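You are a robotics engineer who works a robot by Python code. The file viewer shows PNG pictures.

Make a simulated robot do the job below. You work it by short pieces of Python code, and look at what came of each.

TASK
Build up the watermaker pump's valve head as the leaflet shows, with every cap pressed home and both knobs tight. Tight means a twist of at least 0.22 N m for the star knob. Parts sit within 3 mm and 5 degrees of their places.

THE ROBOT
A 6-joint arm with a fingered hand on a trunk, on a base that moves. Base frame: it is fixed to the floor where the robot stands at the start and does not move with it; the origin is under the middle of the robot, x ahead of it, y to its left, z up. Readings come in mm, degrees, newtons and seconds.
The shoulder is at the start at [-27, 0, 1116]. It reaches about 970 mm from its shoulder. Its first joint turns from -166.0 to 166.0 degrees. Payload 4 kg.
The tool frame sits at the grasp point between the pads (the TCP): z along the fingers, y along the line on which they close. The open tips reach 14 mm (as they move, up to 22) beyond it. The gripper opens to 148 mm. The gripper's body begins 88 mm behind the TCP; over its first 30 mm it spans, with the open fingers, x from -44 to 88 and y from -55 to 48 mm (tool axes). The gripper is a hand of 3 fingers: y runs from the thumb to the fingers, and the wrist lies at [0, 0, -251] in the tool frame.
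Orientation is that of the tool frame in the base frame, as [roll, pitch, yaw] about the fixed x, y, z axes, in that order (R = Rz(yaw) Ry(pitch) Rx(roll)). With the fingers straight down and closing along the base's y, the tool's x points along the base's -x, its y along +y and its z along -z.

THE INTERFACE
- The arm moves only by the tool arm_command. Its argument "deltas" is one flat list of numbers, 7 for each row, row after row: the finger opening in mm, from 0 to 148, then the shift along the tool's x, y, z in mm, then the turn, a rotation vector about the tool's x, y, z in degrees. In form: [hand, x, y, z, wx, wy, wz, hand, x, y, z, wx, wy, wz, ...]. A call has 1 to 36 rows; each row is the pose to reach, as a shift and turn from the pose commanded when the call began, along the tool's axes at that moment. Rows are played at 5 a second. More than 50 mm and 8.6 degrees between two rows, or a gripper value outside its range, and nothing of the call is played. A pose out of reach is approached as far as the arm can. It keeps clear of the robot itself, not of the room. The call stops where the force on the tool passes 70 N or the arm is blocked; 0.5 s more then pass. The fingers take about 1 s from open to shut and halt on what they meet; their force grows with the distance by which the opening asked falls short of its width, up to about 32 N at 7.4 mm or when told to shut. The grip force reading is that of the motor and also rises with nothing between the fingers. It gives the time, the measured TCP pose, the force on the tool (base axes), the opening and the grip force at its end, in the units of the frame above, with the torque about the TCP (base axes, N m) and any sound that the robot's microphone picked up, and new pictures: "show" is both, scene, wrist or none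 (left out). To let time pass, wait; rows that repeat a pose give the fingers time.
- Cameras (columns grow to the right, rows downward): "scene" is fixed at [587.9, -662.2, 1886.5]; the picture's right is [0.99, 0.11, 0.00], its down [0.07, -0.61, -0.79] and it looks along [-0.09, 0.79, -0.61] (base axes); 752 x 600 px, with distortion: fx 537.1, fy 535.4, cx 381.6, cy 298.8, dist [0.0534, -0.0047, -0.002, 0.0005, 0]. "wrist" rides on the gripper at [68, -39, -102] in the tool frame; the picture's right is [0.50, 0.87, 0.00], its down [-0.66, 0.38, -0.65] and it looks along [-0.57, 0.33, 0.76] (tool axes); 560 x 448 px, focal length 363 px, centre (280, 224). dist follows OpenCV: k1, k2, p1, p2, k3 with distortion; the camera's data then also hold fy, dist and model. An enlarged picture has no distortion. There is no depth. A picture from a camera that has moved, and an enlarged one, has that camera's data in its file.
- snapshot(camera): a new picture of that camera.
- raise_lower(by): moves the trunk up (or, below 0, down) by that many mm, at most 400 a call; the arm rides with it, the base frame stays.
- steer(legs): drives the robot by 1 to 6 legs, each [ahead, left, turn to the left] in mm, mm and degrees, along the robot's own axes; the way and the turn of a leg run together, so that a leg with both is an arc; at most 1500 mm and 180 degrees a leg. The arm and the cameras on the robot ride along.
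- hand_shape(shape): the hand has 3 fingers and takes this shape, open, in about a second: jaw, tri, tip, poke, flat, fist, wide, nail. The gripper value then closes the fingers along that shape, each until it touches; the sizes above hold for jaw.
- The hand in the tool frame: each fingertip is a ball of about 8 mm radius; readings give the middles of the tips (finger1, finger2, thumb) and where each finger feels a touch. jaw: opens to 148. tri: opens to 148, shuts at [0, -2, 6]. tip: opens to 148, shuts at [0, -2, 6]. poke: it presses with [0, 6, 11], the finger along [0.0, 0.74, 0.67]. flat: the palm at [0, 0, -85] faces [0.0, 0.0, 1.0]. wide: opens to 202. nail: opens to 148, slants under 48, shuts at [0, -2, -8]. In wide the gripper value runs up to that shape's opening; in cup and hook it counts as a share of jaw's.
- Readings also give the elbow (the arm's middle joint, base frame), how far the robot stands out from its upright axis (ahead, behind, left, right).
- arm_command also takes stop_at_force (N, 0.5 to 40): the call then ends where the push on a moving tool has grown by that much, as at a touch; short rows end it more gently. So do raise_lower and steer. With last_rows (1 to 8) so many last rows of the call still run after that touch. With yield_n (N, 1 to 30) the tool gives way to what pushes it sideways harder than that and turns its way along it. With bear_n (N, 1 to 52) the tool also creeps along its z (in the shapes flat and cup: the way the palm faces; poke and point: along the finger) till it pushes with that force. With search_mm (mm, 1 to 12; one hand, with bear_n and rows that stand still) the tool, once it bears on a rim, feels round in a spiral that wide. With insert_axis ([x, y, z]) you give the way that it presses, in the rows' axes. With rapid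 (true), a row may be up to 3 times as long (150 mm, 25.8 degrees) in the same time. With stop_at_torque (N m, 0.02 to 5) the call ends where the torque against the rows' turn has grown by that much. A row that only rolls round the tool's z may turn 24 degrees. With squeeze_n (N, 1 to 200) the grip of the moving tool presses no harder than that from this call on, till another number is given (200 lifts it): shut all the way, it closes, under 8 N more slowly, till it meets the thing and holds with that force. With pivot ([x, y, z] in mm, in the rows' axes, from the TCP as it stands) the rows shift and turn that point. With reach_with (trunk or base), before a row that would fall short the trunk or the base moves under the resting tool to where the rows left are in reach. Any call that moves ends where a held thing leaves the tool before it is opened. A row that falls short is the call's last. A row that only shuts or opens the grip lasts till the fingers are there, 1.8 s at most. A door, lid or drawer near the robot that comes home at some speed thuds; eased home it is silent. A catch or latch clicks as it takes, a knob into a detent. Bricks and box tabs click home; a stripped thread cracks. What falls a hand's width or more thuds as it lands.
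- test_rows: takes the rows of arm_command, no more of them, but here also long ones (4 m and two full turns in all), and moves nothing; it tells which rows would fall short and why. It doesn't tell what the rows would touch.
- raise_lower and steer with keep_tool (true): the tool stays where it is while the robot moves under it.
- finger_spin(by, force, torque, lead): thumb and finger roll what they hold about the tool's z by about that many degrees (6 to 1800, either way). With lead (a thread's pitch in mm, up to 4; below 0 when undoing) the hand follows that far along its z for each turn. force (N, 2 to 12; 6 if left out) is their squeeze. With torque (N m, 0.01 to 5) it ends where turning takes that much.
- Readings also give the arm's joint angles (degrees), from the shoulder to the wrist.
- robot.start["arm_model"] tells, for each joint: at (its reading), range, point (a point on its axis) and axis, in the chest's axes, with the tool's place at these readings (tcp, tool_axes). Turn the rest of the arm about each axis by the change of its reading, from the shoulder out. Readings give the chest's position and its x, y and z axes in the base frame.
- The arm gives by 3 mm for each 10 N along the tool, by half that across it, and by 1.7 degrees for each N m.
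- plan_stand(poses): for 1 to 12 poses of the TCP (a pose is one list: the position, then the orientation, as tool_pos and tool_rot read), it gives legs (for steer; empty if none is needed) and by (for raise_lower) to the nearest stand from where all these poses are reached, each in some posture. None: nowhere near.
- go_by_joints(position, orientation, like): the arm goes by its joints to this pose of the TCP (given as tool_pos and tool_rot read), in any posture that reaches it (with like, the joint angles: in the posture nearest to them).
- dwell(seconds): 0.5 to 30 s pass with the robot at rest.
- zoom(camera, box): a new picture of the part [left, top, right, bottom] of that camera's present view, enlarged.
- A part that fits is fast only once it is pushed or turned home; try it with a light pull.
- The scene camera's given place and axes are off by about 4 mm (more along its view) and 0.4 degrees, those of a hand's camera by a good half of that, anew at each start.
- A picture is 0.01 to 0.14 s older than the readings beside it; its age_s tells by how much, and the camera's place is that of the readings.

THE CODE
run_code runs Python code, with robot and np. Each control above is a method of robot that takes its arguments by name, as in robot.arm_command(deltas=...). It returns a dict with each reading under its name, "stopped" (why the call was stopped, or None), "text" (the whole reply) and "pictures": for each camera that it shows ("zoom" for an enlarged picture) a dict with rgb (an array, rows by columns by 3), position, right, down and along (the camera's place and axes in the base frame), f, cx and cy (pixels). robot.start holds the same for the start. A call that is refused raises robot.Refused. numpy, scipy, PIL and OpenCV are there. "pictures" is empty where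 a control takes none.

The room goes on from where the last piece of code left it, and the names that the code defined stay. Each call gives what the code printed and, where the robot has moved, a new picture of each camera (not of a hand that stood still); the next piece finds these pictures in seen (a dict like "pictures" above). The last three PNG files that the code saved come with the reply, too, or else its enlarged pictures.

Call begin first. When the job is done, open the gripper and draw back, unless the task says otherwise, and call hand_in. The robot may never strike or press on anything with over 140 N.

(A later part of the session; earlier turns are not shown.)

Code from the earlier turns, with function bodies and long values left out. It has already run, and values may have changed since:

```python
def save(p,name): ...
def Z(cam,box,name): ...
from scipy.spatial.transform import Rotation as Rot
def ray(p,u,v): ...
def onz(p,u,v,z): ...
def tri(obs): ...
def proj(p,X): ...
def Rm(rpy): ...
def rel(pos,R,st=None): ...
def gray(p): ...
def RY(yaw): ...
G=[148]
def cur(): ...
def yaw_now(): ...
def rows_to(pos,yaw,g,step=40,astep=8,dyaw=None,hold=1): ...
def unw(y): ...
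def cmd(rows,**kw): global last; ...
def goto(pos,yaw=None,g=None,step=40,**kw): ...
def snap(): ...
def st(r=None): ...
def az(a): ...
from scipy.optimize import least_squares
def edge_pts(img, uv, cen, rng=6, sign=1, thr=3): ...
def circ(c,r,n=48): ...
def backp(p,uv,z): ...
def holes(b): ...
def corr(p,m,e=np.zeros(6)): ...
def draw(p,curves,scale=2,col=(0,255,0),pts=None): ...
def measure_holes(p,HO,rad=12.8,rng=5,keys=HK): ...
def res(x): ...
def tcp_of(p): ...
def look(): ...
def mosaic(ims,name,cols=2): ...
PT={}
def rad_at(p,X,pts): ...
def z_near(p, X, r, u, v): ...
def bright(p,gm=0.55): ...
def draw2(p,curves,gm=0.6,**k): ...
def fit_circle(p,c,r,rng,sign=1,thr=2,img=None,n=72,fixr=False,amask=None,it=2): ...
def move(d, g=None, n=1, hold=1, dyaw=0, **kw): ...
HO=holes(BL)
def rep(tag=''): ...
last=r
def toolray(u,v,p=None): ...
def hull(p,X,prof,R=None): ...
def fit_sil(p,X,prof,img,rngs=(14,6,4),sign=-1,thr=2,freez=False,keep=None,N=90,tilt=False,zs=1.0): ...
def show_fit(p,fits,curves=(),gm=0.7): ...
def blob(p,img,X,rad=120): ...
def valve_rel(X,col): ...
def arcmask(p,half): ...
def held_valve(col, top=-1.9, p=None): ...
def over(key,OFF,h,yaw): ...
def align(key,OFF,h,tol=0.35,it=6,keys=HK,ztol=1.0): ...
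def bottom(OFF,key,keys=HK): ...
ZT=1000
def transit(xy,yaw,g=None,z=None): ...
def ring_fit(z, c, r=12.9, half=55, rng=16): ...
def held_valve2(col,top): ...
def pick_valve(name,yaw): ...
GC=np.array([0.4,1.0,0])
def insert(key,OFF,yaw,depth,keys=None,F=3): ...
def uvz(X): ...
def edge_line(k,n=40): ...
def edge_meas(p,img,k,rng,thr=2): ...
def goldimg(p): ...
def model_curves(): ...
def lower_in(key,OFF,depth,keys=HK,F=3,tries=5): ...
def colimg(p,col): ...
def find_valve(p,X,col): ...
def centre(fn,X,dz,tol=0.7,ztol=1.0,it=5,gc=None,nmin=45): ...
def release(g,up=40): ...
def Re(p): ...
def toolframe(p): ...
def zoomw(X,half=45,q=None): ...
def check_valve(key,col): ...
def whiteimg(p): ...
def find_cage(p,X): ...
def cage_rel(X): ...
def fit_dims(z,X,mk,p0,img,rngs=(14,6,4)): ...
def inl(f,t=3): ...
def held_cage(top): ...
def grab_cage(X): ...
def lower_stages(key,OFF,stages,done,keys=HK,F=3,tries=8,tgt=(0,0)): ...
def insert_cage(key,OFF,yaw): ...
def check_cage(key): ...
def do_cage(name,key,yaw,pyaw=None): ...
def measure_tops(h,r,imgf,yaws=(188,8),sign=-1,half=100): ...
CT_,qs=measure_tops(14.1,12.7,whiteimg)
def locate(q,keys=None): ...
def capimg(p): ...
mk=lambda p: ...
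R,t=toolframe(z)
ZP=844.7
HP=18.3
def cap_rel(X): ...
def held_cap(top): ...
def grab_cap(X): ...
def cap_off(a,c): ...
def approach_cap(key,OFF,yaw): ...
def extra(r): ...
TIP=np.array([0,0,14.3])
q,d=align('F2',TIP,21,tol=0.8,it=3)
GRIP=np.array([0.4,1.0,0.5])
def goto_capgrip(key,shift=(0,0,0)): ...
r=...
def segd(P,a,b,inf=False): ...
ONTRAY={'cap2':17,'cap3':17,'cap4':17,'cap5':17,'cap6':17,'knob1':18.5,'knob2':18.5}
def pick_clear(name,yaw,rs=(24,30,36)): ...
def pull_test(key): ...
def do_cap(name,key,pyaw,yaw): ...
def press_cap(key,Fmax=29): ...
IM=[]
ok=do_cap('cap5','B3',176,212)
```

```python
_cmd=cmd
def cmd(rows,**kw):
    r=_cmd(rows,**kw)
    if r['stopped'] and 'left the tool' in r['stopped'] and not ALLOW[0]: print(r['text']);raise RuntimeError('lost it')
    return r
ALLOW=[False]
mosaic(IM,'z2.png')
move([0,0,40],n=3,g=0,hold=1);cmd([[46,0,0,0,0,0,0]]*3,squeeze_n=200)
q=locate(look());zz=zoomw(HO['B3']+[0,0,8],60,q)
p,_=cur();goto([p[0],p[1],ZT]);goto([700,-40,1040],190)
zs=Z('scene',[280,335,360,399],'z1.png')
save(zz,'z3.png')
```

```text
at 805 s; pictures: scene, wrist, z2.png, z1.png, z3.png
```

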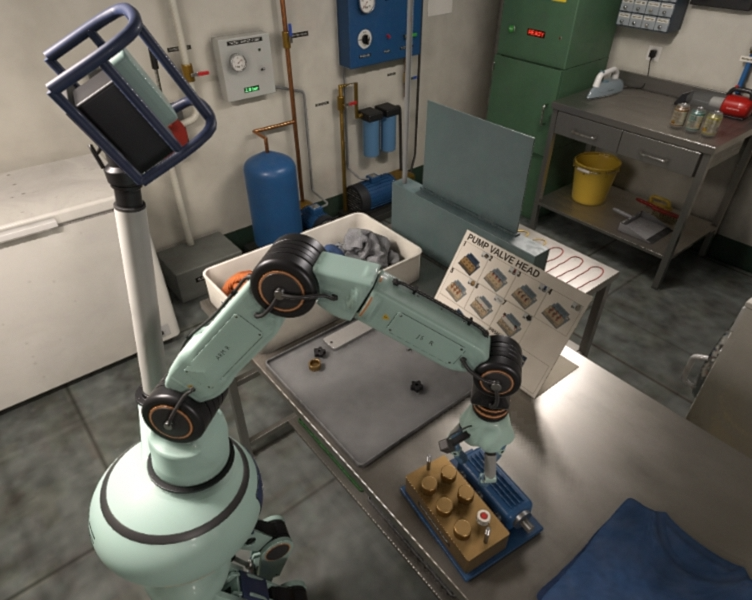

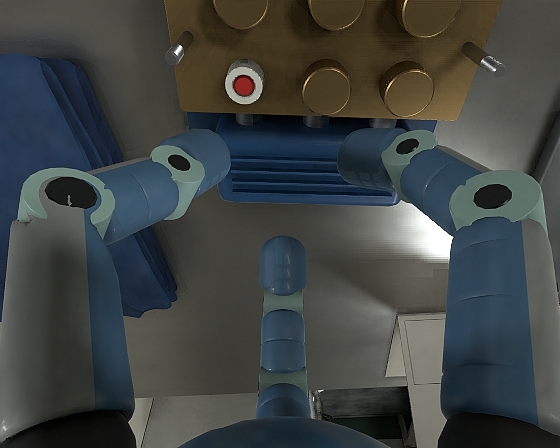

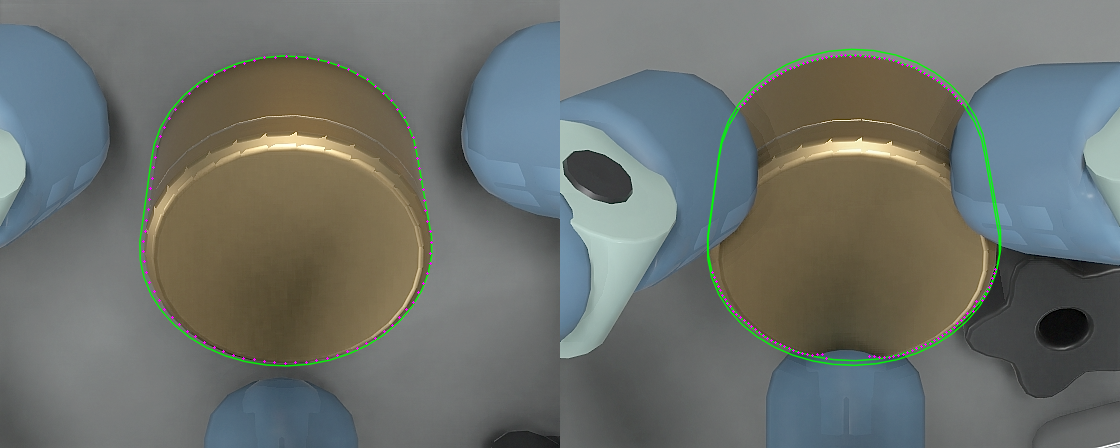

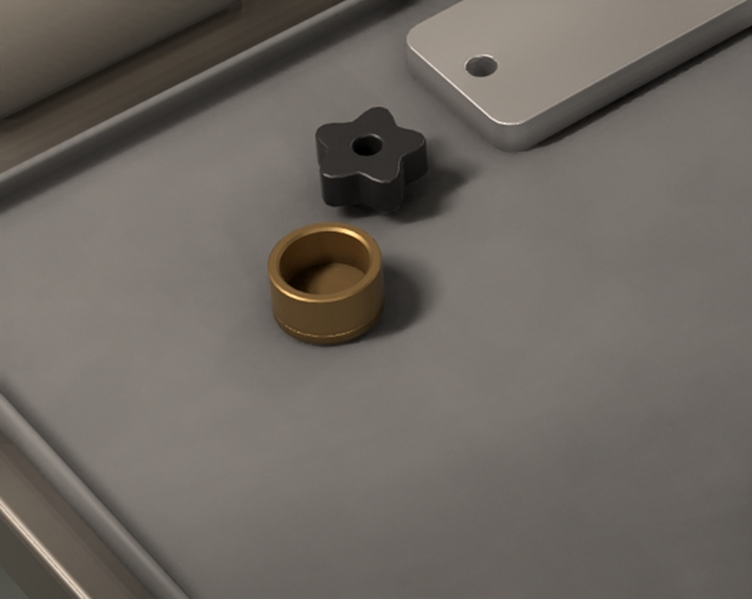

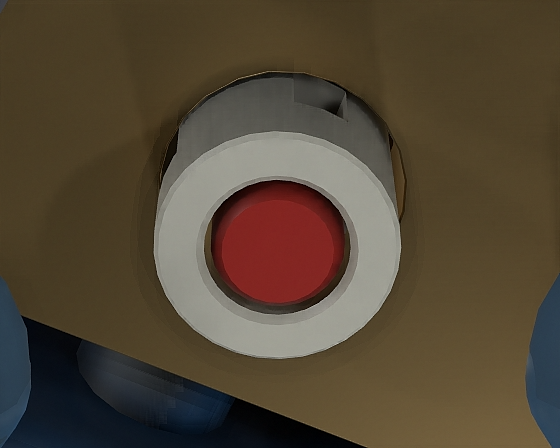

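```python
Xc=onz(zs,326,262,845)+[0,13,0];print(Xc)
CAPU=[(15.5,-18.3),(16.8,-17.0),(16.8,-0.6),(16.3,0)]
def capu_rel(X,freez=True):
    z=zoomw(X-[0,0,8],85);f=fit_sil(z,X,CAPU,capimg(z),rngs=(40,16,8,4),freez=freez,zs=3);f['n']=inl(f);return z,f
X=np.array([Xc[0],Xc[1],ZP]);transit(X,176,g=46);goto(X+[0,0,45],176);move([0,0,0],hold=2)
z,f=capu_rel(X);print(f['X'],f['n'],f['med'],z['tcp'],last['joint angles']);mosaic([show_fit(z,[f])],'z1.png',1)
def Rlean(yaw,th): return RY(yaw)@Rot.from_rotvec([th,0,0],degrees=True).as_matrix()
for th in (75,-75): print(th,Rlean(226,th)[:,1],Rlean(226,th)[:,2])
```

```text
[284.15 382.78 845.  ]
[288.59 381.98 832.1 ] 65 0.08205899999262556 [287.44 382.06 891.22] [-41.5, 23.4, 0.0, 120.9, -10.5, 29.9, -5.9]
75 [-0.19  0.18 -0.97] [ 0.69 -0.67 -0.26]
-75 [-0.19  0.18  0.97] [-0.69  0.67 -0.26]
at 811 s; pictures: scene, wrist, z1.png
```

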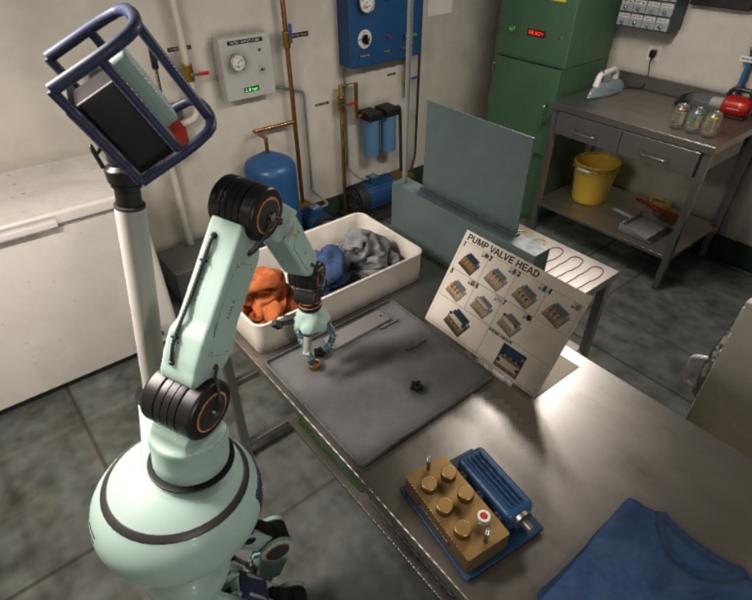

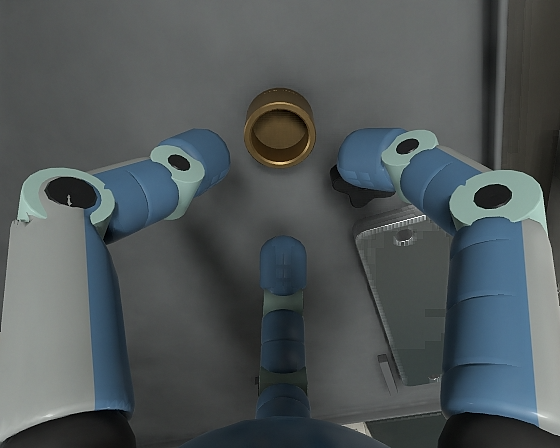

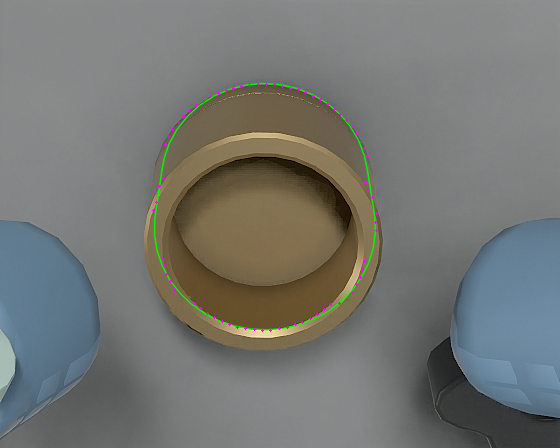

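```python
def capmask(p): return np.clip(capimg(p),4,30)*3
def capu_rel(X,freez=False,prof=None):
    z=zoomw(X-[0,0,8],85);f=fit_sil(z,X,prof or CAPU,capmask(z),rngs=(40,16,8,4),freez=freez,zs=3);f['n']=inl(f);return z,f
z,f=capu_rel(X,True);print(f['X'],f['n'],f['med'])
z,f=capu_rel(np.array([*f['X'][:2],ZP]));X=f['X'];print(f['X'],f['n'],f['med']);assert f['n']>70
R,t=toolframe(z);d=X+[0,0,1]-(t+R@GC)
move([d[0],d[1],-15],hold=1);r=move([0,0,d[2]+15],n=4,hold=2,stop_at_force=4)
X,z,f=centre(capu_rel,X,1,tol=1.2,ztol=3)
r=move([0,0,-12],n=12,hold=0,stop_at_force=2.5);q=look();print(q['tcp'],r['tool_pos'],r.get('touch'),r['tool_rot'])
z,f=capu_rel(X,True);print(f['X'],f['n'],f['med'],z['tcp']);mosaic([show_fit(z,[f])],'z1.png',1)
```

```text
[284.06 379.41 846.77] 90 -0.04158312125814234
[284.66 379.74 844.7 ] 69 0.8779200056624461
Traceback (most recent call last):
  File "code63", line 6, in <module>
    z,f=capu_rel(np.array([*f['X'][:2],ZP]));X=f['X'];print(f['X'],f['n'],f['med']);assert f['n']>70
                                                                                           ^^^^^^^^^
AssertionError
at 811 s; pictures: 1287_zoom.png, 1289_zoom.png
```

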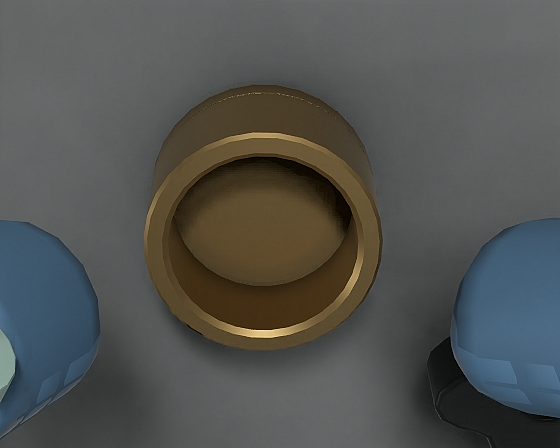

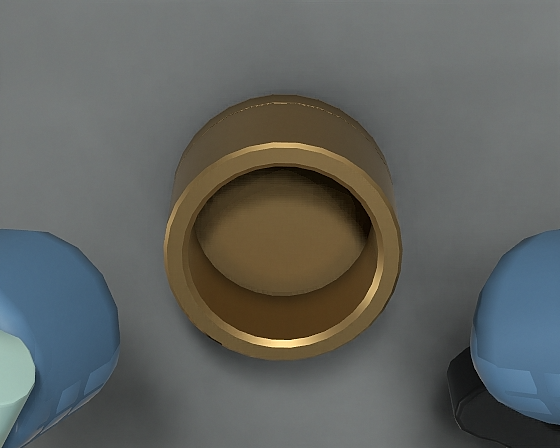

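```python
CAPU=[(15.7,-18.4),(17.0,-17.1),(17.0,-0.5),(16.5,0.1)]
z,f=capu_rel(X);X=f['X'];print(X,f['n'],f['med'])
R,t=toolframe(z);d=X+[0,0,1]-(t+R@GC)
move([d[0],d[1],-15],hold=1);r=move([0,0,d[2]+15],n=4,hold=2,stop_at_force=4)
X,z,f=centre(capu_rel,X,1,tol=1.2,ztol=3)
r=move([0,0,-12],n=12,hold=0,stop_at_force=2.5);q=look();print(q['tcp'],r['tool_pos'],r.get('touch'),r['tool_rot'])
z,f=capu_rel(X,True);print(f['X'],f['n'],f['med'],z['tcp']);mosaic([show_fit(z,[f])],'z1.png',1)
```

```text
[284.96 379.85 844.7 ] 90 0.21692597803755476
  centre [284.26 381.18 844.7 ] 90 [1.9  1.87 1.13]
  centre [284.47 380.38 844.7 ] 81 [-1.87 -0.32  0.65]
  centre [282.45 379.28 844.7 ] 75 [ 0.03 -0.1  -0.23]
STOPPED: stopped in row 9: the force on the tool changed by as much as was asked; the commanded pose now lies on the row's line, as far along as the tool got
[283.68 379.91 839.41] [284.1, 378.5, 838.6] None [179.8, -0.1, 176.0]
[284.8  381.07 844.56] 90 -0.04611776149224056 [283.69 379.91 839.4 ]
at 817 s; pictures: scene, wrist, z1.png
```

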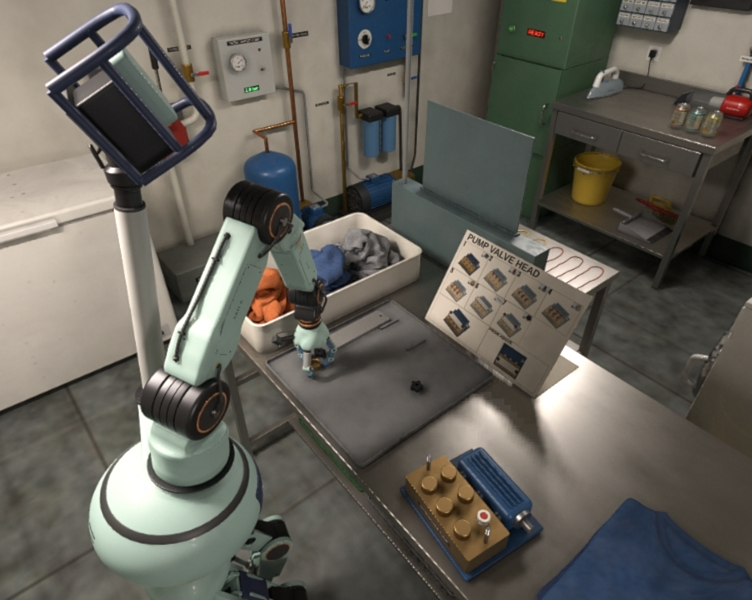

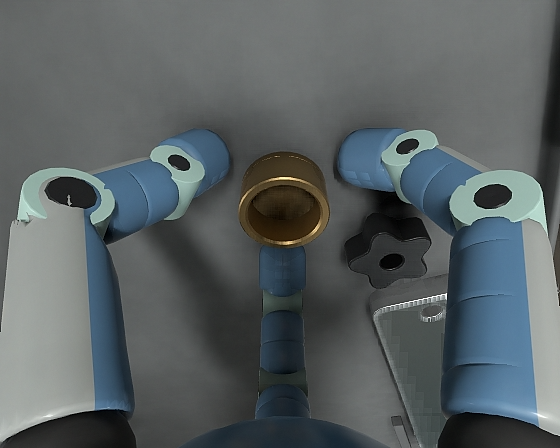

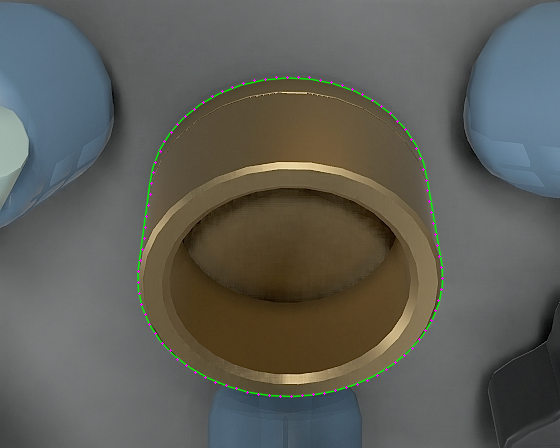

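```python
ZF=825.3
R,t=toolframe(z);d=f['X']-(t+R@GC)
move([d[0]*.8,d[1]*.8,3],hold=2)
r=cmd([[0,0,0,0,0,0,0]]*3,squeeze_n=7.5);print(r['opening'],r.get('touch'));cmd([[0,0,0,0,0,0,0]]*2,squeeze_n=12)
move([0,0,32],n=4,hold=0);st()
goto([515,225,880],215,step=20)
goto([515,225,850],215,step=10)
r=move([0,0,-12],n=12,hold=0,stop_at_force=2.5);print(look()['tcp'],r['tool_pos'],r['tool_rot'])
cmd([[46,0,0,0,0,0,0]]*4)
X=np.array([515,225,843.8]);z,f=capu_rel(X,True);R,t=toolframe(z);print(f['X'],R.T@(f['X']-t),f['n']);mosaic([show_fit(z,[f])],'z1.png',1)
print(last['joint angles'])
rows=[[46]+rel(np.array([515,225,900.]),Rlean(215,th)) for th in (15,30,45,60,75)]+[[46]+rel(np.array([515,225,850.]),Rlean(215,77))]
print(robot.test_rows(deltas=[float(v) for r_ in rows for v in r_])['text'])
```

```text
28.3 [[12.6, 9.3, 6.3], [-15.1, 9.0, 6.3], [0.9, -15.3, 5.4]]
{'time_s': 820.7, 'tool_pos': [285.5, 380.6, 875.4], 'tool_rot': [179.8, -0.1, 176.0], 'ft_force': [-0.5, -0.4, -0.9], 'mean force': None, 'moment': [0.02, 0.0, 0.0], 'opening': 26.9, 'grip_force': 11.6}
STOPPED: stopped in row 12: the force on the tool changed by as much as was asked; the commanded pose now lies on the row's line, as far along as the tool got
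[518.05 226.99 842.71] [517.3, 227.9, 840.8] [179.7, 0.1, -145.1]
[517.74 228.72 845.46] [-0.74  1.68 -3.  ] 82
[-3.6, 29.7, 0.0, 116.9, -0.6, 25.2, -91.2]
every row is in reach
fingertips at the last pose, as now bent (base frame): [[494.0, 208.0, 833.0], [537.0, 239.0, 834.0], [522.0, 214.0, 879.0]]
at 830 s; pictures: scene, wrist, z1.png
```

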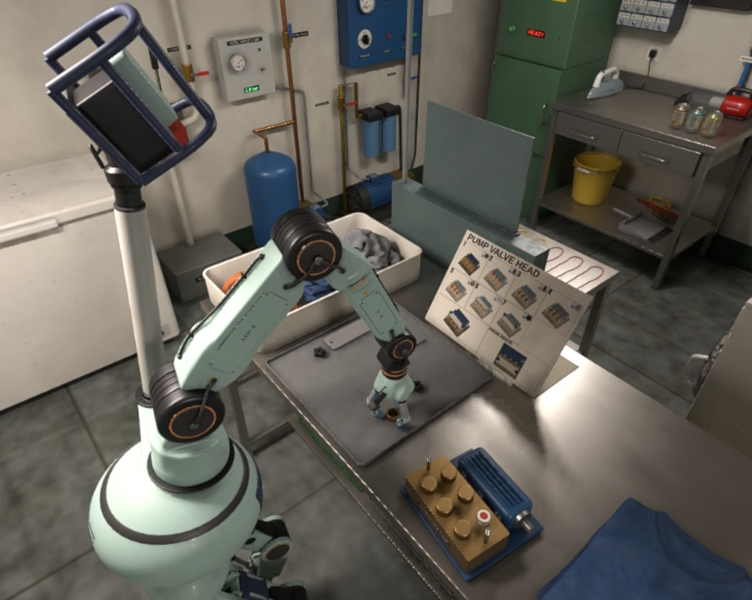

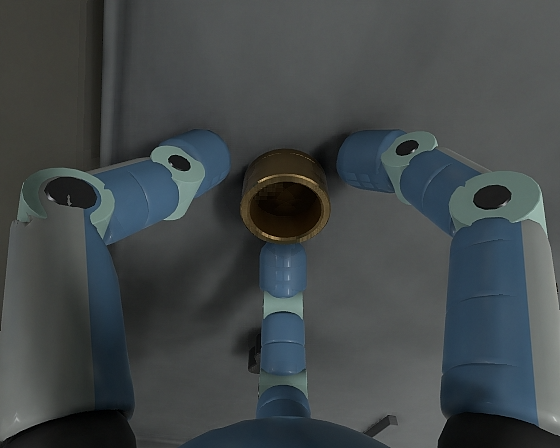

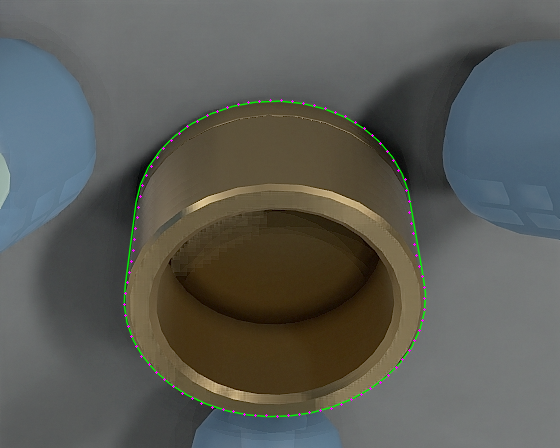

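```python
def tmove(dl,g=None,n=1,hold=1,rot=(0,0,0),**kw):
    if g is None:g=G[0]
    dl=np.array(dl,float);rot=np.array(rot,float)
    rows=[[g]+list(dl*(i+1)/n)+list(rot*(i+1)/n) for i in range(n)]
    return cmd(rows+[rows[-1]]*hold,**kw)
want=np.array([0,13.0,-1.3])
X=np.array([517.7,228.7,845.0])
for i in range(4):
    z,f=capu_rel(X,True);R,t=toolframe(z);c=R.T@(f['X']-t);print(c,f['n'])
    d=c-want
    if i==0: d[2]=-1.5
    else: d[2]=0
    if np.linalg.norm(d[:2])<0.8: break
    tmove(d*0.95,n=3 if i==0 else 1,hold=2)
IM=[show_fit(z,[f])]
r=cmd([[28,0,0,0,0,0,0]]*4,squeeze_n=7.5);print(r['opening'],r['grip_force'],r['fingertips'],r.get('touch'),r['mean force'])
z,f=capu_rel(X,True);R,t=toolframe(z);print(R.T@(f['X']-t),f['n']);IM.append(show_fit(z,[f]));mosaic(IM,'z1.png')
```

```text
[-0.77  1.68 -3.01] 83
[-0.33 13.5  -2.36] 83
34.7 7.1 [[24.3, 10.1, 6.3], [-20.9, 7.8, 5.1], [0.3, -18.0, 3.4]] [[17.8, 8.9, 5.4], [-14.7, 7.0, 4.9], None] [-0.06, -0.1, -0.45]
[ 2.17  7.3  -3.21] 65
at 838 s; pictures: scene, wrist, z1.png
```

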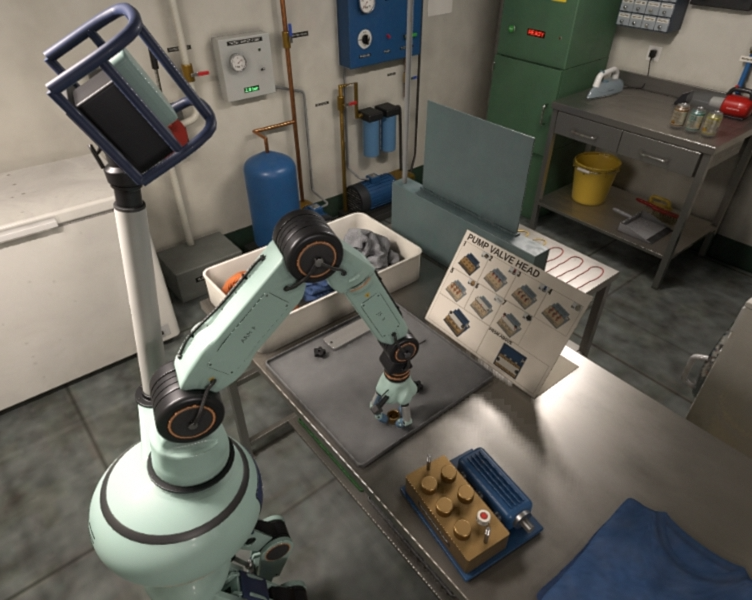

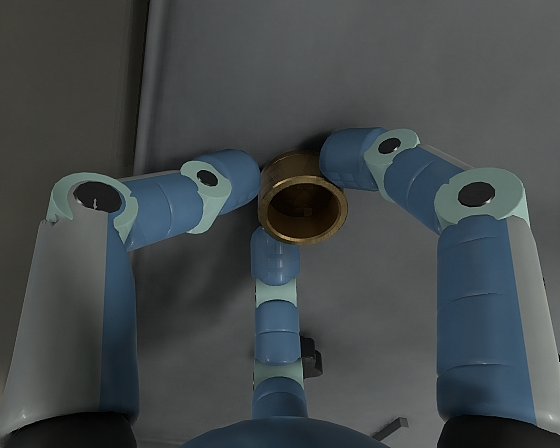

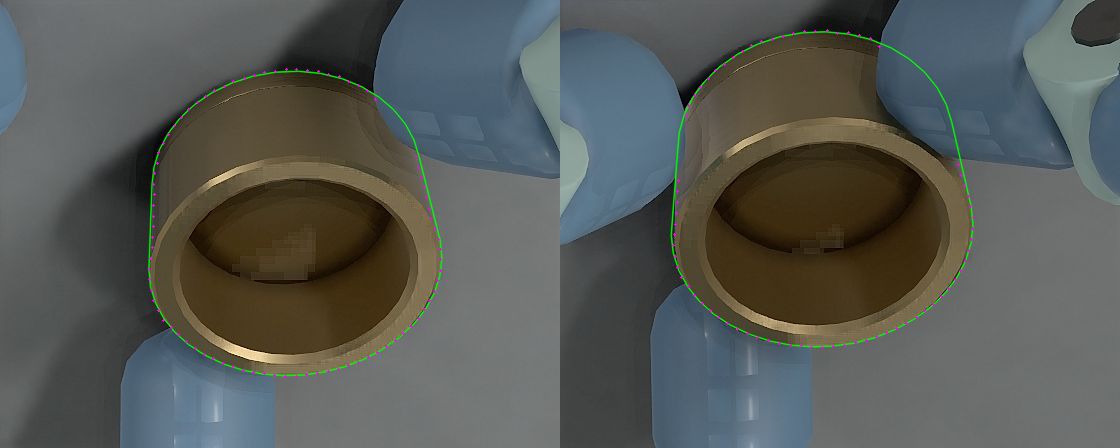

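```python
cmd([[46,0,0,0,0,0,0]]*4)
tmove([0,0,-2],rot=(-8,0,0),n=2,hold=2,pivot=[0,13,6],stop_at_force=4);st()
want=np.array([0,13.5,0]);X=f['X']
for i in range(4):
    z,f=capu_rel(np.array([*X[:2],844.8]),True);R,t=toolframe(z);X=f['X']
    pin=t+R@np.array([0,13.5,6]);d=np.array([X[0],X[1],0])-pin*[1,1,0];print(X,f['n'],d,'pinch height',pin[2]-(X[2]-18.3),pin[2]-ZF)
    if np.linalg.norm(d[:2])<0.9: break
    tmove(R.T@d*0.9,n=2,hold=2,stop_at_force=4)
r=tmove(R.T@np.array([0,0,-8.]),n=8,hold=0,stop_at_force=2);q=look();print(q['tcp'],r.get('touch'))
tmove(R.T@np.array([0,0,1.2]),hold=1)
r=cmd([[28,0,0,0,0,0,0]]*4,squeeze_n=7.5);print(r['opening'],r['grip_force'],r['fingertips'],r.get('touch'),r['mean force'])
z,f=capu_rel(X,True);R,t=toolframe(z);print(R.T@(f['X']-t),f['n']);mosaic([show_fit(z,[f])],'z1.png',1)
```

```text
STOPPED: stopped in row 3: the force on the tool changed by as much as was asked; the commanded pose now lies on the row's line, as far along as the tool got
{'time_s': 842.4, 'tool_pos': [524.4, 218.4, 841.5], 'tool_rot': [173.6, -0.4, -145.1], 'ft_force': [-0.3, -0.8, 2.5], 'mean force': None, 'moment': [-0.06, -0.06, 0.0], 'opening': 47.7, 'grip_force': 0.0}
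[517.81 226.3  844.55] 85 [ 1.26 -4.51  0.  ] pinch height 11.420371408349524 12.366623235027873
[518.69 225.13 845.1 ] 83 [ 1.21 -0.98  0.  ] pinch height 11.015319203907211 12.511590279316806
[517.94 224.77 844.78] 85 [0.43 0.37 0.  ] pinch height 12.212811073144053 13.393004495031505
STOPPED: stopped in row 4: the force on the tool changed by as much as was asked; the commanded pose now lies on the row's line, as far along as the tool got
[527.23 213.23 843.09] [None, None, [-2.0, -34.2, 14.7]]
34.8 7.2 [[23.6, 9.3, 4.4], [-21.0, 7.8, 5.5], [0.9, -17.0, 2.9]] [[18.0, 8.2, 4.0], [-15.7, 9.9, 4.5], None] [0.0, 0.11, -0.7]
[ 1.63  9.31 -1.07] 66
at 854 s; pictures: scene, wrist, z1.png
```

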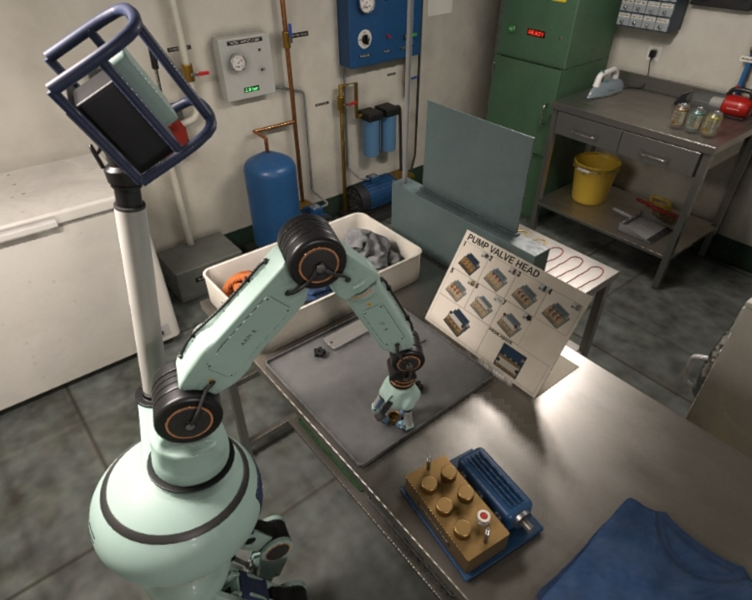

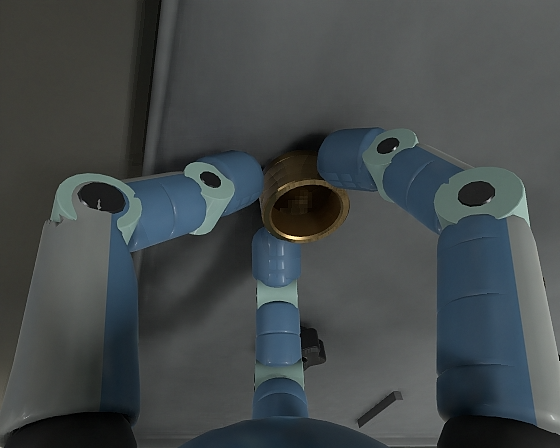

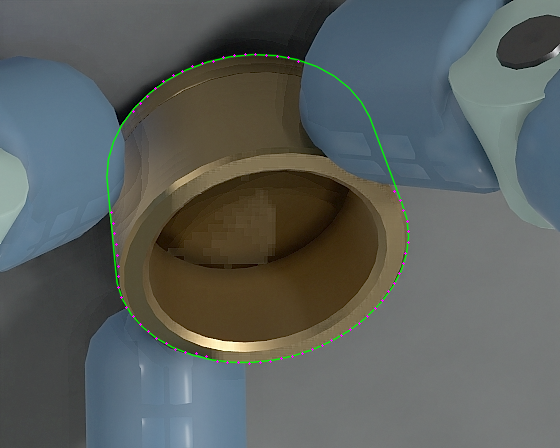

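```python
PIN=np.array([1.5,8.6,4.5])
def lean_now(yaw=215):
    _,R=cur();return Rot.from_matrix(RY(yaw).T@R).as_rotvec(degrees=True)[0]
def lean_to(pinw,th,yaw=215,astep=4,step=6,hold=2,**kw):
    p0,R0=cur();pin0=p0+R0@PIN;th0=lean_now(yaw);pinw=np.array(pinw,float)
    n=int(max(1,np.ceil(abs(th-th0)/astep),np.ceil(np.linalg.norm(pinw-pin0)/step)));rows=[]
    Rr=Rot.from_matrix(R0.T@Rlean(yaw,th)).as_rotvec()
    for i in range(1,n+1):
        s=i/n;R=R0@Rot.from_rotvec(Rr*s).as_matrix();p=pin0+(pinw-pin0)*s-R@PIN
        rows.append([G[0]]+rel(p,R))
    return cmd(rows+[rows[-1]]*hold,**kw)
def pin_now():
    p0,R0=cur();return p0+R0@PIN
P0=pin_now();print(P0)
cmd([[28,0,0,0,0,0,0]]*2,squeeze_n=9)
r=lean_to([P0[0],P0[1],ZF+32],lean_now(),step=4);print(r['opening'],r['fingertips'],r.get('touch'))
IM=[zoomw(pin_now(),70)]
r=lean_to([P0[0],P0[1],ZF+38],35);print(r['opening'],r['fingertips'],r.get('touch'),r['joint angles'])
IM.append(zoomw(pin_now(),70));mosaic([bright(i,.7) for i in IM],'z1.png')
```

```text
[519.67 218.75 839.71]
33.4 [[22.4, 7.8, 3.3], [-20.9, 8.0, 4.5], [0.3, -16.2, 1.8]] [[16.5, 6.9, 4.0], [-15.7, 10.3, 4.9], None]
33.4 [[22.4, 7.8, 3.3], [-21.6, 10.0, 5.1], [0.3, -16.2, 1.8]] [[17.6, 6.6, 3.7], [-15.8, 9.6, 5.3], None] [-20.1, 33.3, 0.0, 113.8, -51.7, 48.8, -32.1]
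at 861 s; pictures: scene, wrist, z1.png
```

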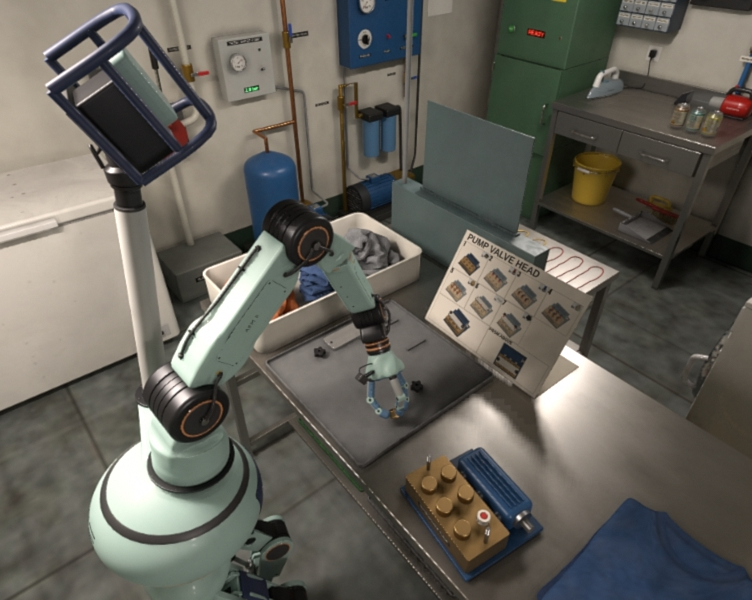

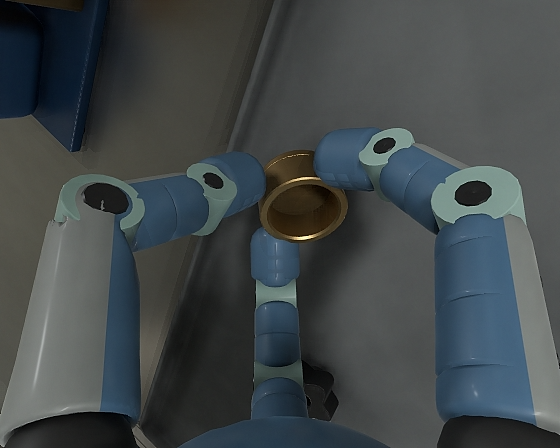

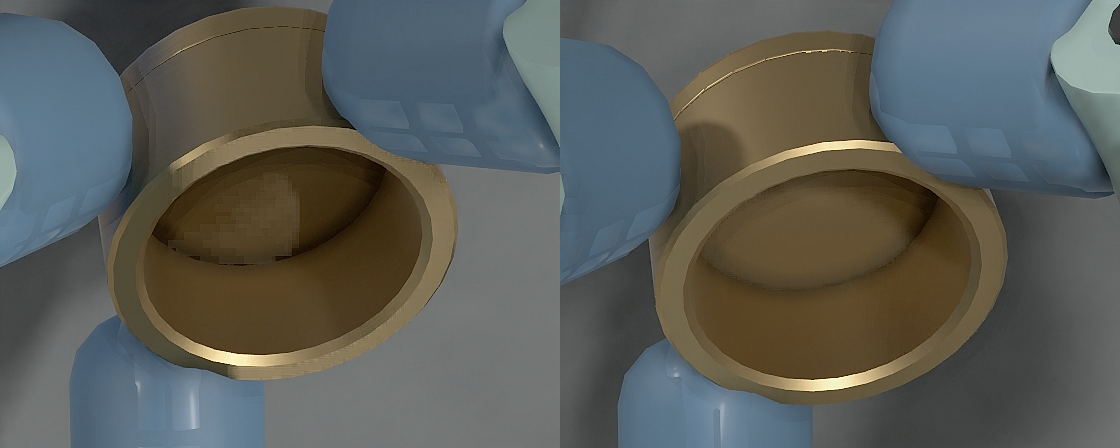

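```python
r=lean_to([P0[0],P0[1],ZF+45],73);print(r['opening'],r['fingertips'],r.get('touch'),r['joint angles'],r['elbow'],lean_now(),pin_now())
mosaic([bright(zoomw(pin_now(),70),.7)],'z1.png',1)
Z('scene',[300,300,460,440],'z2.png');
```

```text
33.4 [[22.4, 7.8, 3.3], [-21.6, 10.0, 5.1], [0.3, -16.2, 1.8]] [[17.3, 6.8, 4.0], [-16.1, 10.2, 5.5], None] [-31.0, 53.7, 0.0, 100.5, -62.8, 85.4, -15.4] [325.0, 278.0, 1266.1] 73.40030093256841 [519.33 221.4  870.98]
at 863 s; pictures: scene, wrist, z1.png, z2.png
```

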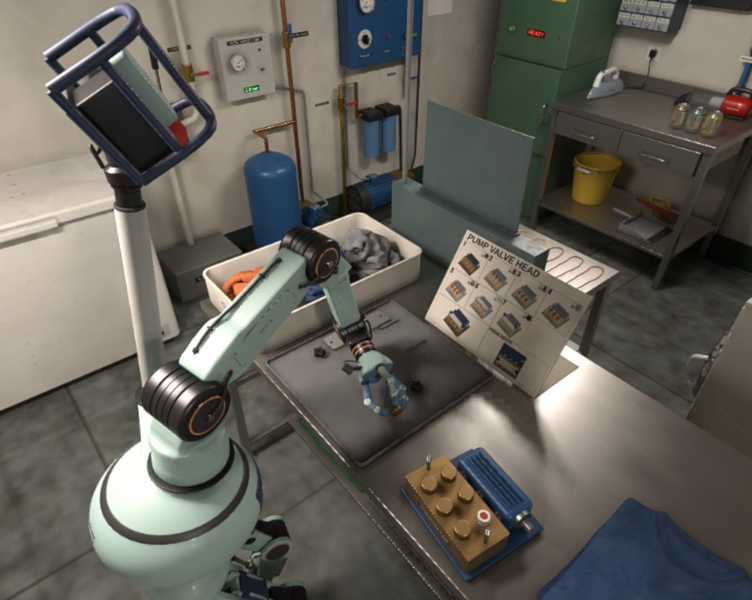

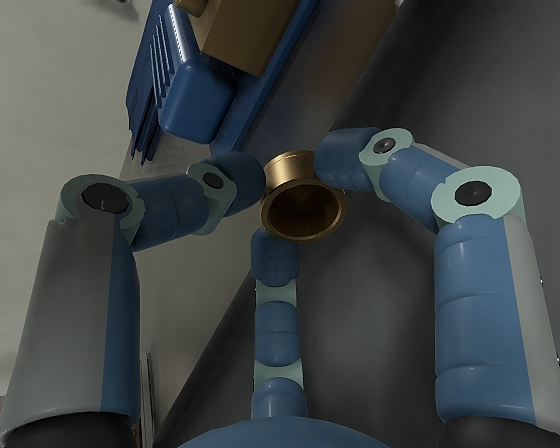

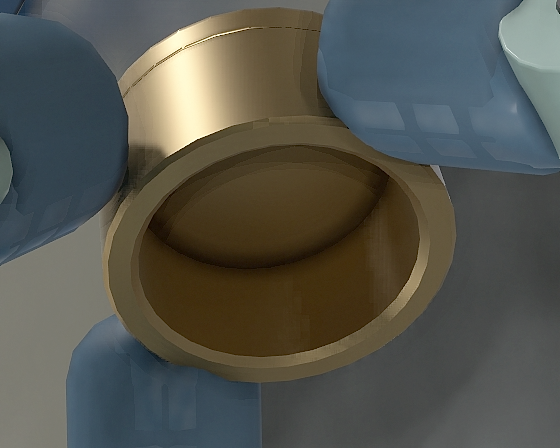

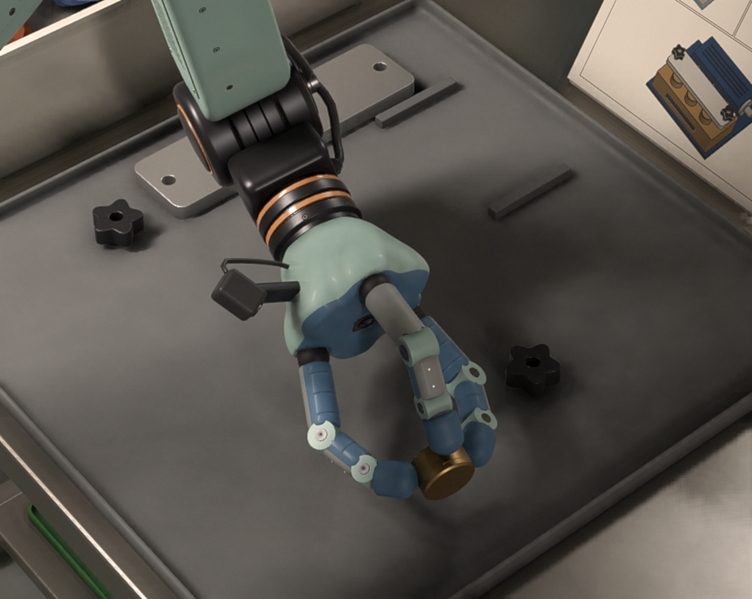

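```python
r=lean_to([P0[0],P0[1],ZF+28],75,step=4,stop_at_force=3);print(pin_now(),lean_now())
r=lean_to([P0[0],P0[1],ZF+14],75,step=1,hold=0,stop_at_force=2);print(pin_now(),lean_now(),r['ft_force'],r['moment'],r.get('touch'))
r=robot.dwell(seconds=0.6);last=r;st()
mosaic([bright(zoomw(pin_now(),70),.7)],'z1.png',1)
Z('scene',[355,380,430,440],'z2.png');
```

```text
[519.38 218.57 851.81] 74.70054454950727
[519.42 219.1  838.43] 75.09972433329318 [-1.0, 0.9, 2.1] [-0.02, -0.01, -0.02] [[17.2, 6.5, 3.7], [-15.5, 9.2, 5.5], [1.1, -8.4, 4.8]]
{'time_s': 868.1, 'tool_pos': [519.4, 221.6, 847.9], 'tool_rot': [-104.9, 0.1, -144.8], 'ft_force': [-0.2, 1.0, 2.2], 'mean force': [-0.17, 0.69, 1.42], 'moment': [-0.02, 0.0, 0.0], 'opening': 33.4, 'grip_force': 8.9}
at 868 s; pictures: scene, wrist, z1.png, z2.png
```

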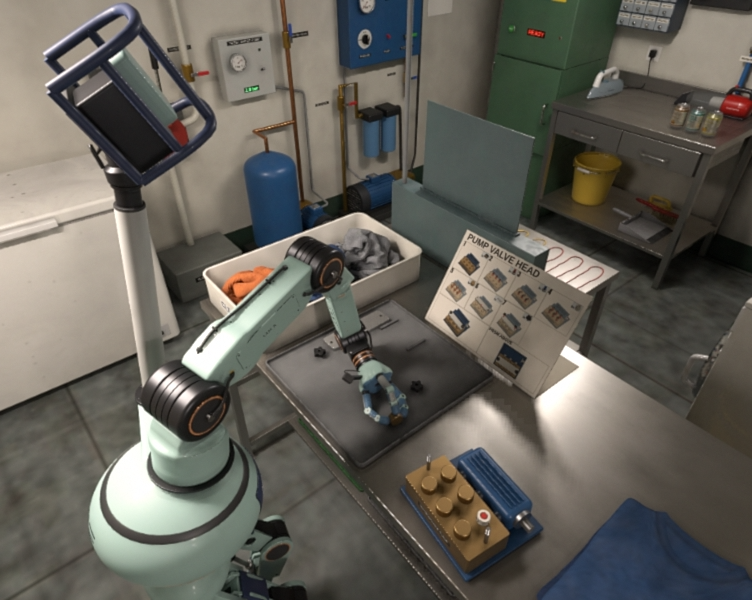

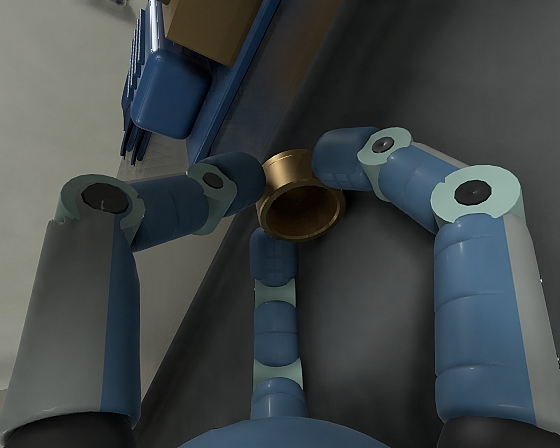

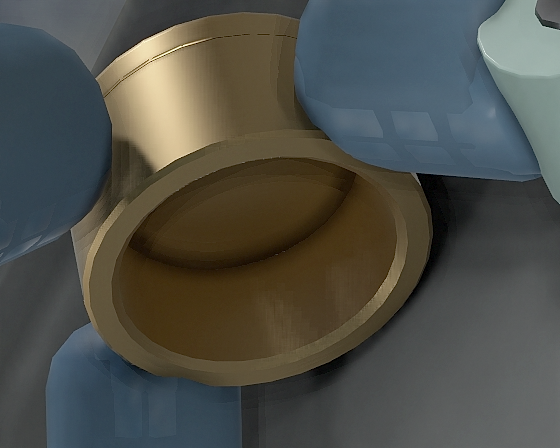

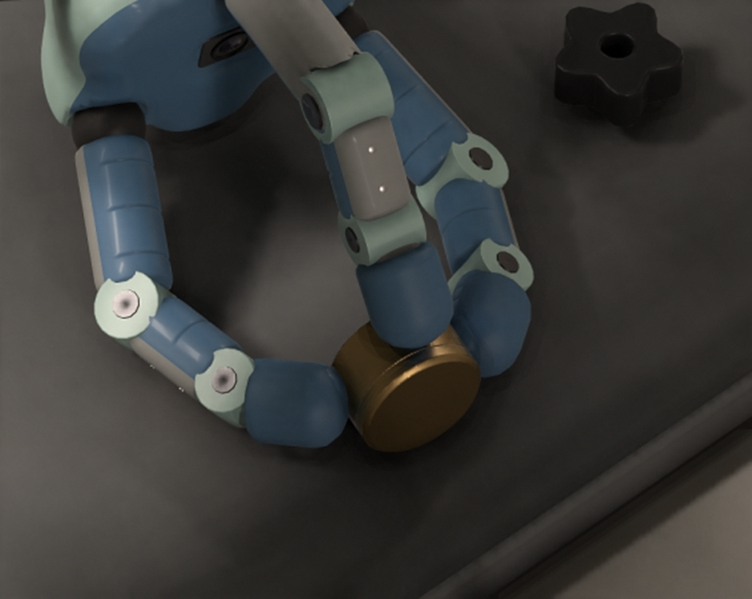

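```python
ALLOW[0]=True
p=pin_now();r=lean_to(p+[0,0,1.5],75,step=1,hold=1);st()
r=cmd([[g,0,0,0,0,0,0] for g in (31,33,35,37,39,41,43,43,43)]);st();print(r.get('touch'))
mosaic([bright(zoomw(pin_now(),80),.7)],'z1.png',1)
Z('scene',[355,380,430,440],'z2.png');
```

```text
{'time_s': 868.8, 'tool_pos': [519.8, 220.0, 850.5], 'tool_rot': [-105.2, -0.2, -144.9], 'ft_force': [-0.1, -0.1, 0.0], 'mean force': None, 'moment': [-0.02, 0.01, -0.01], 'opening': 33.4, 'grip_force': 9.0}
{'time_s': 870.8, 'tool_pos': [521.3, 219.5, 852.4], 'tool_rot': [-105.2, -0.2, -144.9], 'ft_force': [0.3, -0.6, 3.9], 'mean force': [-0.01, -0.29, 1.77], 'moment': [0.04, 0.01, -0.02], 'opening': 44.1, 'grip_force': 0.0}
[[39.1, 31.8, -8.2], [-39.4, 31.2, -8.1], None]
at 871 s; pictures: scene, wrist, z1.png, z2.png
```

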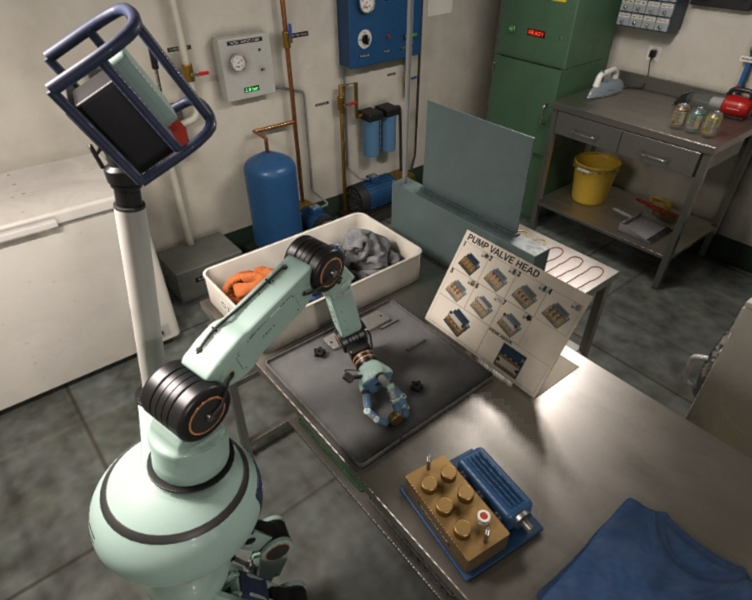

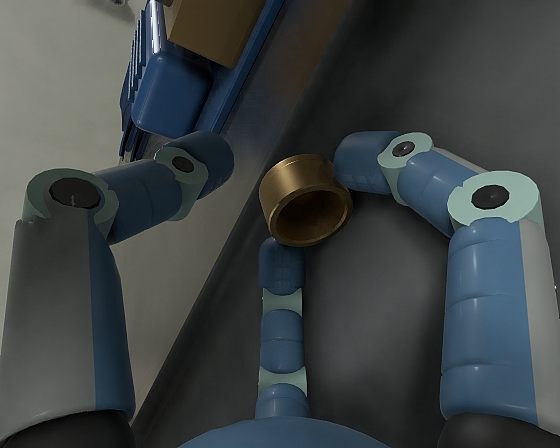

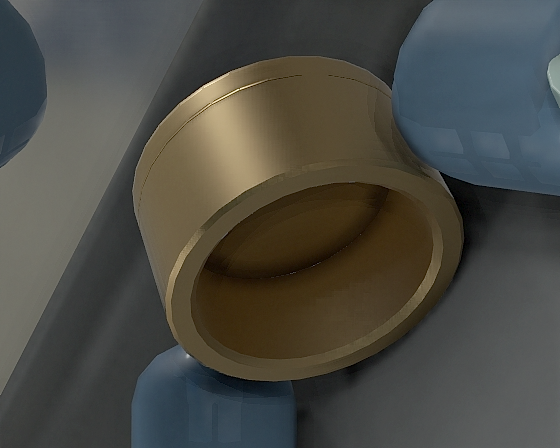

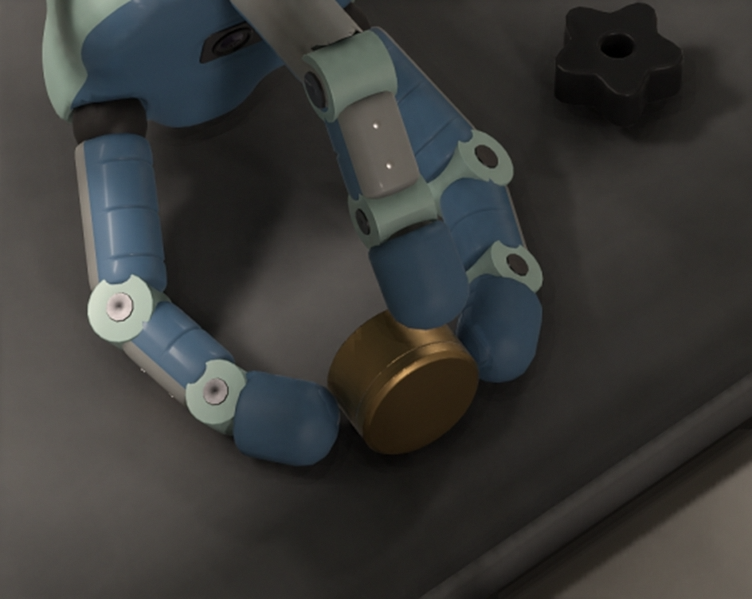

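```python
ALLOW[0]=False
PIN=np.array([0,13.5,6.])
p=pin_now();print(p)
r=lean_to(p+[0,0,6],75,step=3,hold=0);r=cmd([[52,0,0,0,0,0,0]]*2);st()
r=lean_to(p+[0,0,30],55,step=6,hold=0)
r=lean_to(p+[0,0,32],0,astep=6,hold=3);st()
def Rside(a): return np.stack([[0,0,-1.],az(a+90),az(a)],1)
CAPC=[(r_,dz+9.15) for r_,dz in CAPU]
def fit_side(z,X,a,freez=True):
    img=capmask(z);x=np.r_[X,a];x0=x.copy()
    for rng in (40,20,8,4):
        uv,h=hull(z,x[:3],CAPC,Rside(x[3]));Vv=uv[h.vertices];Vv=np.vstack([Vv,Vv[:1]])
        L=np.r_[0,np.cumsum(np.linalg.norm(np.diff(Vv,axis=0),axis=1))];s=np.linspace(0,L[-1],100,endpoint=False)
        Q=np.stack([np.interp(s,L,Vv[:,0]),np.interp(s,L,Vv[:,1])],1);nn=h.equations[np.argmax(Q@h.equations[:,:2].T+h.equations[:,2],axis=1),:2]
        e,ok=edge_pts(img,Q,Q-nn,rng=rng,sign=-1,thr=2);e=e[ok]
        def g(x):
            _,h=hull(z,x[:3],CAPC,Rside(x[3]));return np.r_[np.max(e@h.equations[:,:2].T+h.equations[:,2],axis=1),(x[2]-x0[2])/0.7]
        x=least_squares(g,x,loss='cauchy',f_scale=max(1,rng/4)).x
    f=dict(X=x[:3],a=x[3],e=e,outline=hull(z,x[:3],CAPC,Rside(x[3])));f['n']=inl(f);return f
Xs=np.array([p[0],p[1],ZF+17.3])+az(305)*3
z=zoomw(Xs,85);f=fit_side(z,Xs,125);print(f['X'],f['a'],f['n']);mosaic([show_fit(z,[f])],'z1.png',1)
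```

```text
[522.55 217.63 837.8 ]
{'time_s': 872.4, 'tool_pos': [521.1, 221.1, 858.4], 'tool_rot': [-104.9, 0.2, -145.3], 'ft_force': [0.1, 0.2, -0.5], 'mean force': [-0.06, 0.08, 0.35], 'moment': [-0.02, -0.01, 0.03], 'opening': 52.7, 'grip_force': 0.3}
{'time_s': 876.7, 'tool_pos': [530.2, 207.5, 874.9], 'tool_rot': [-179.8, 0.4, -145.1], 'ft_force': [-0.1, 0.6, 0.2], 'mean force': [-0.06, 0.36, 0.28], 'moment': [0.01, 0.03, -0.01], 'opening': 52.7, 'grip_force': 0.0}
[524.43 215.86 842.52] 125.42312375499986 88
at 877 s; pictures: scene, wrist, z1.png
```

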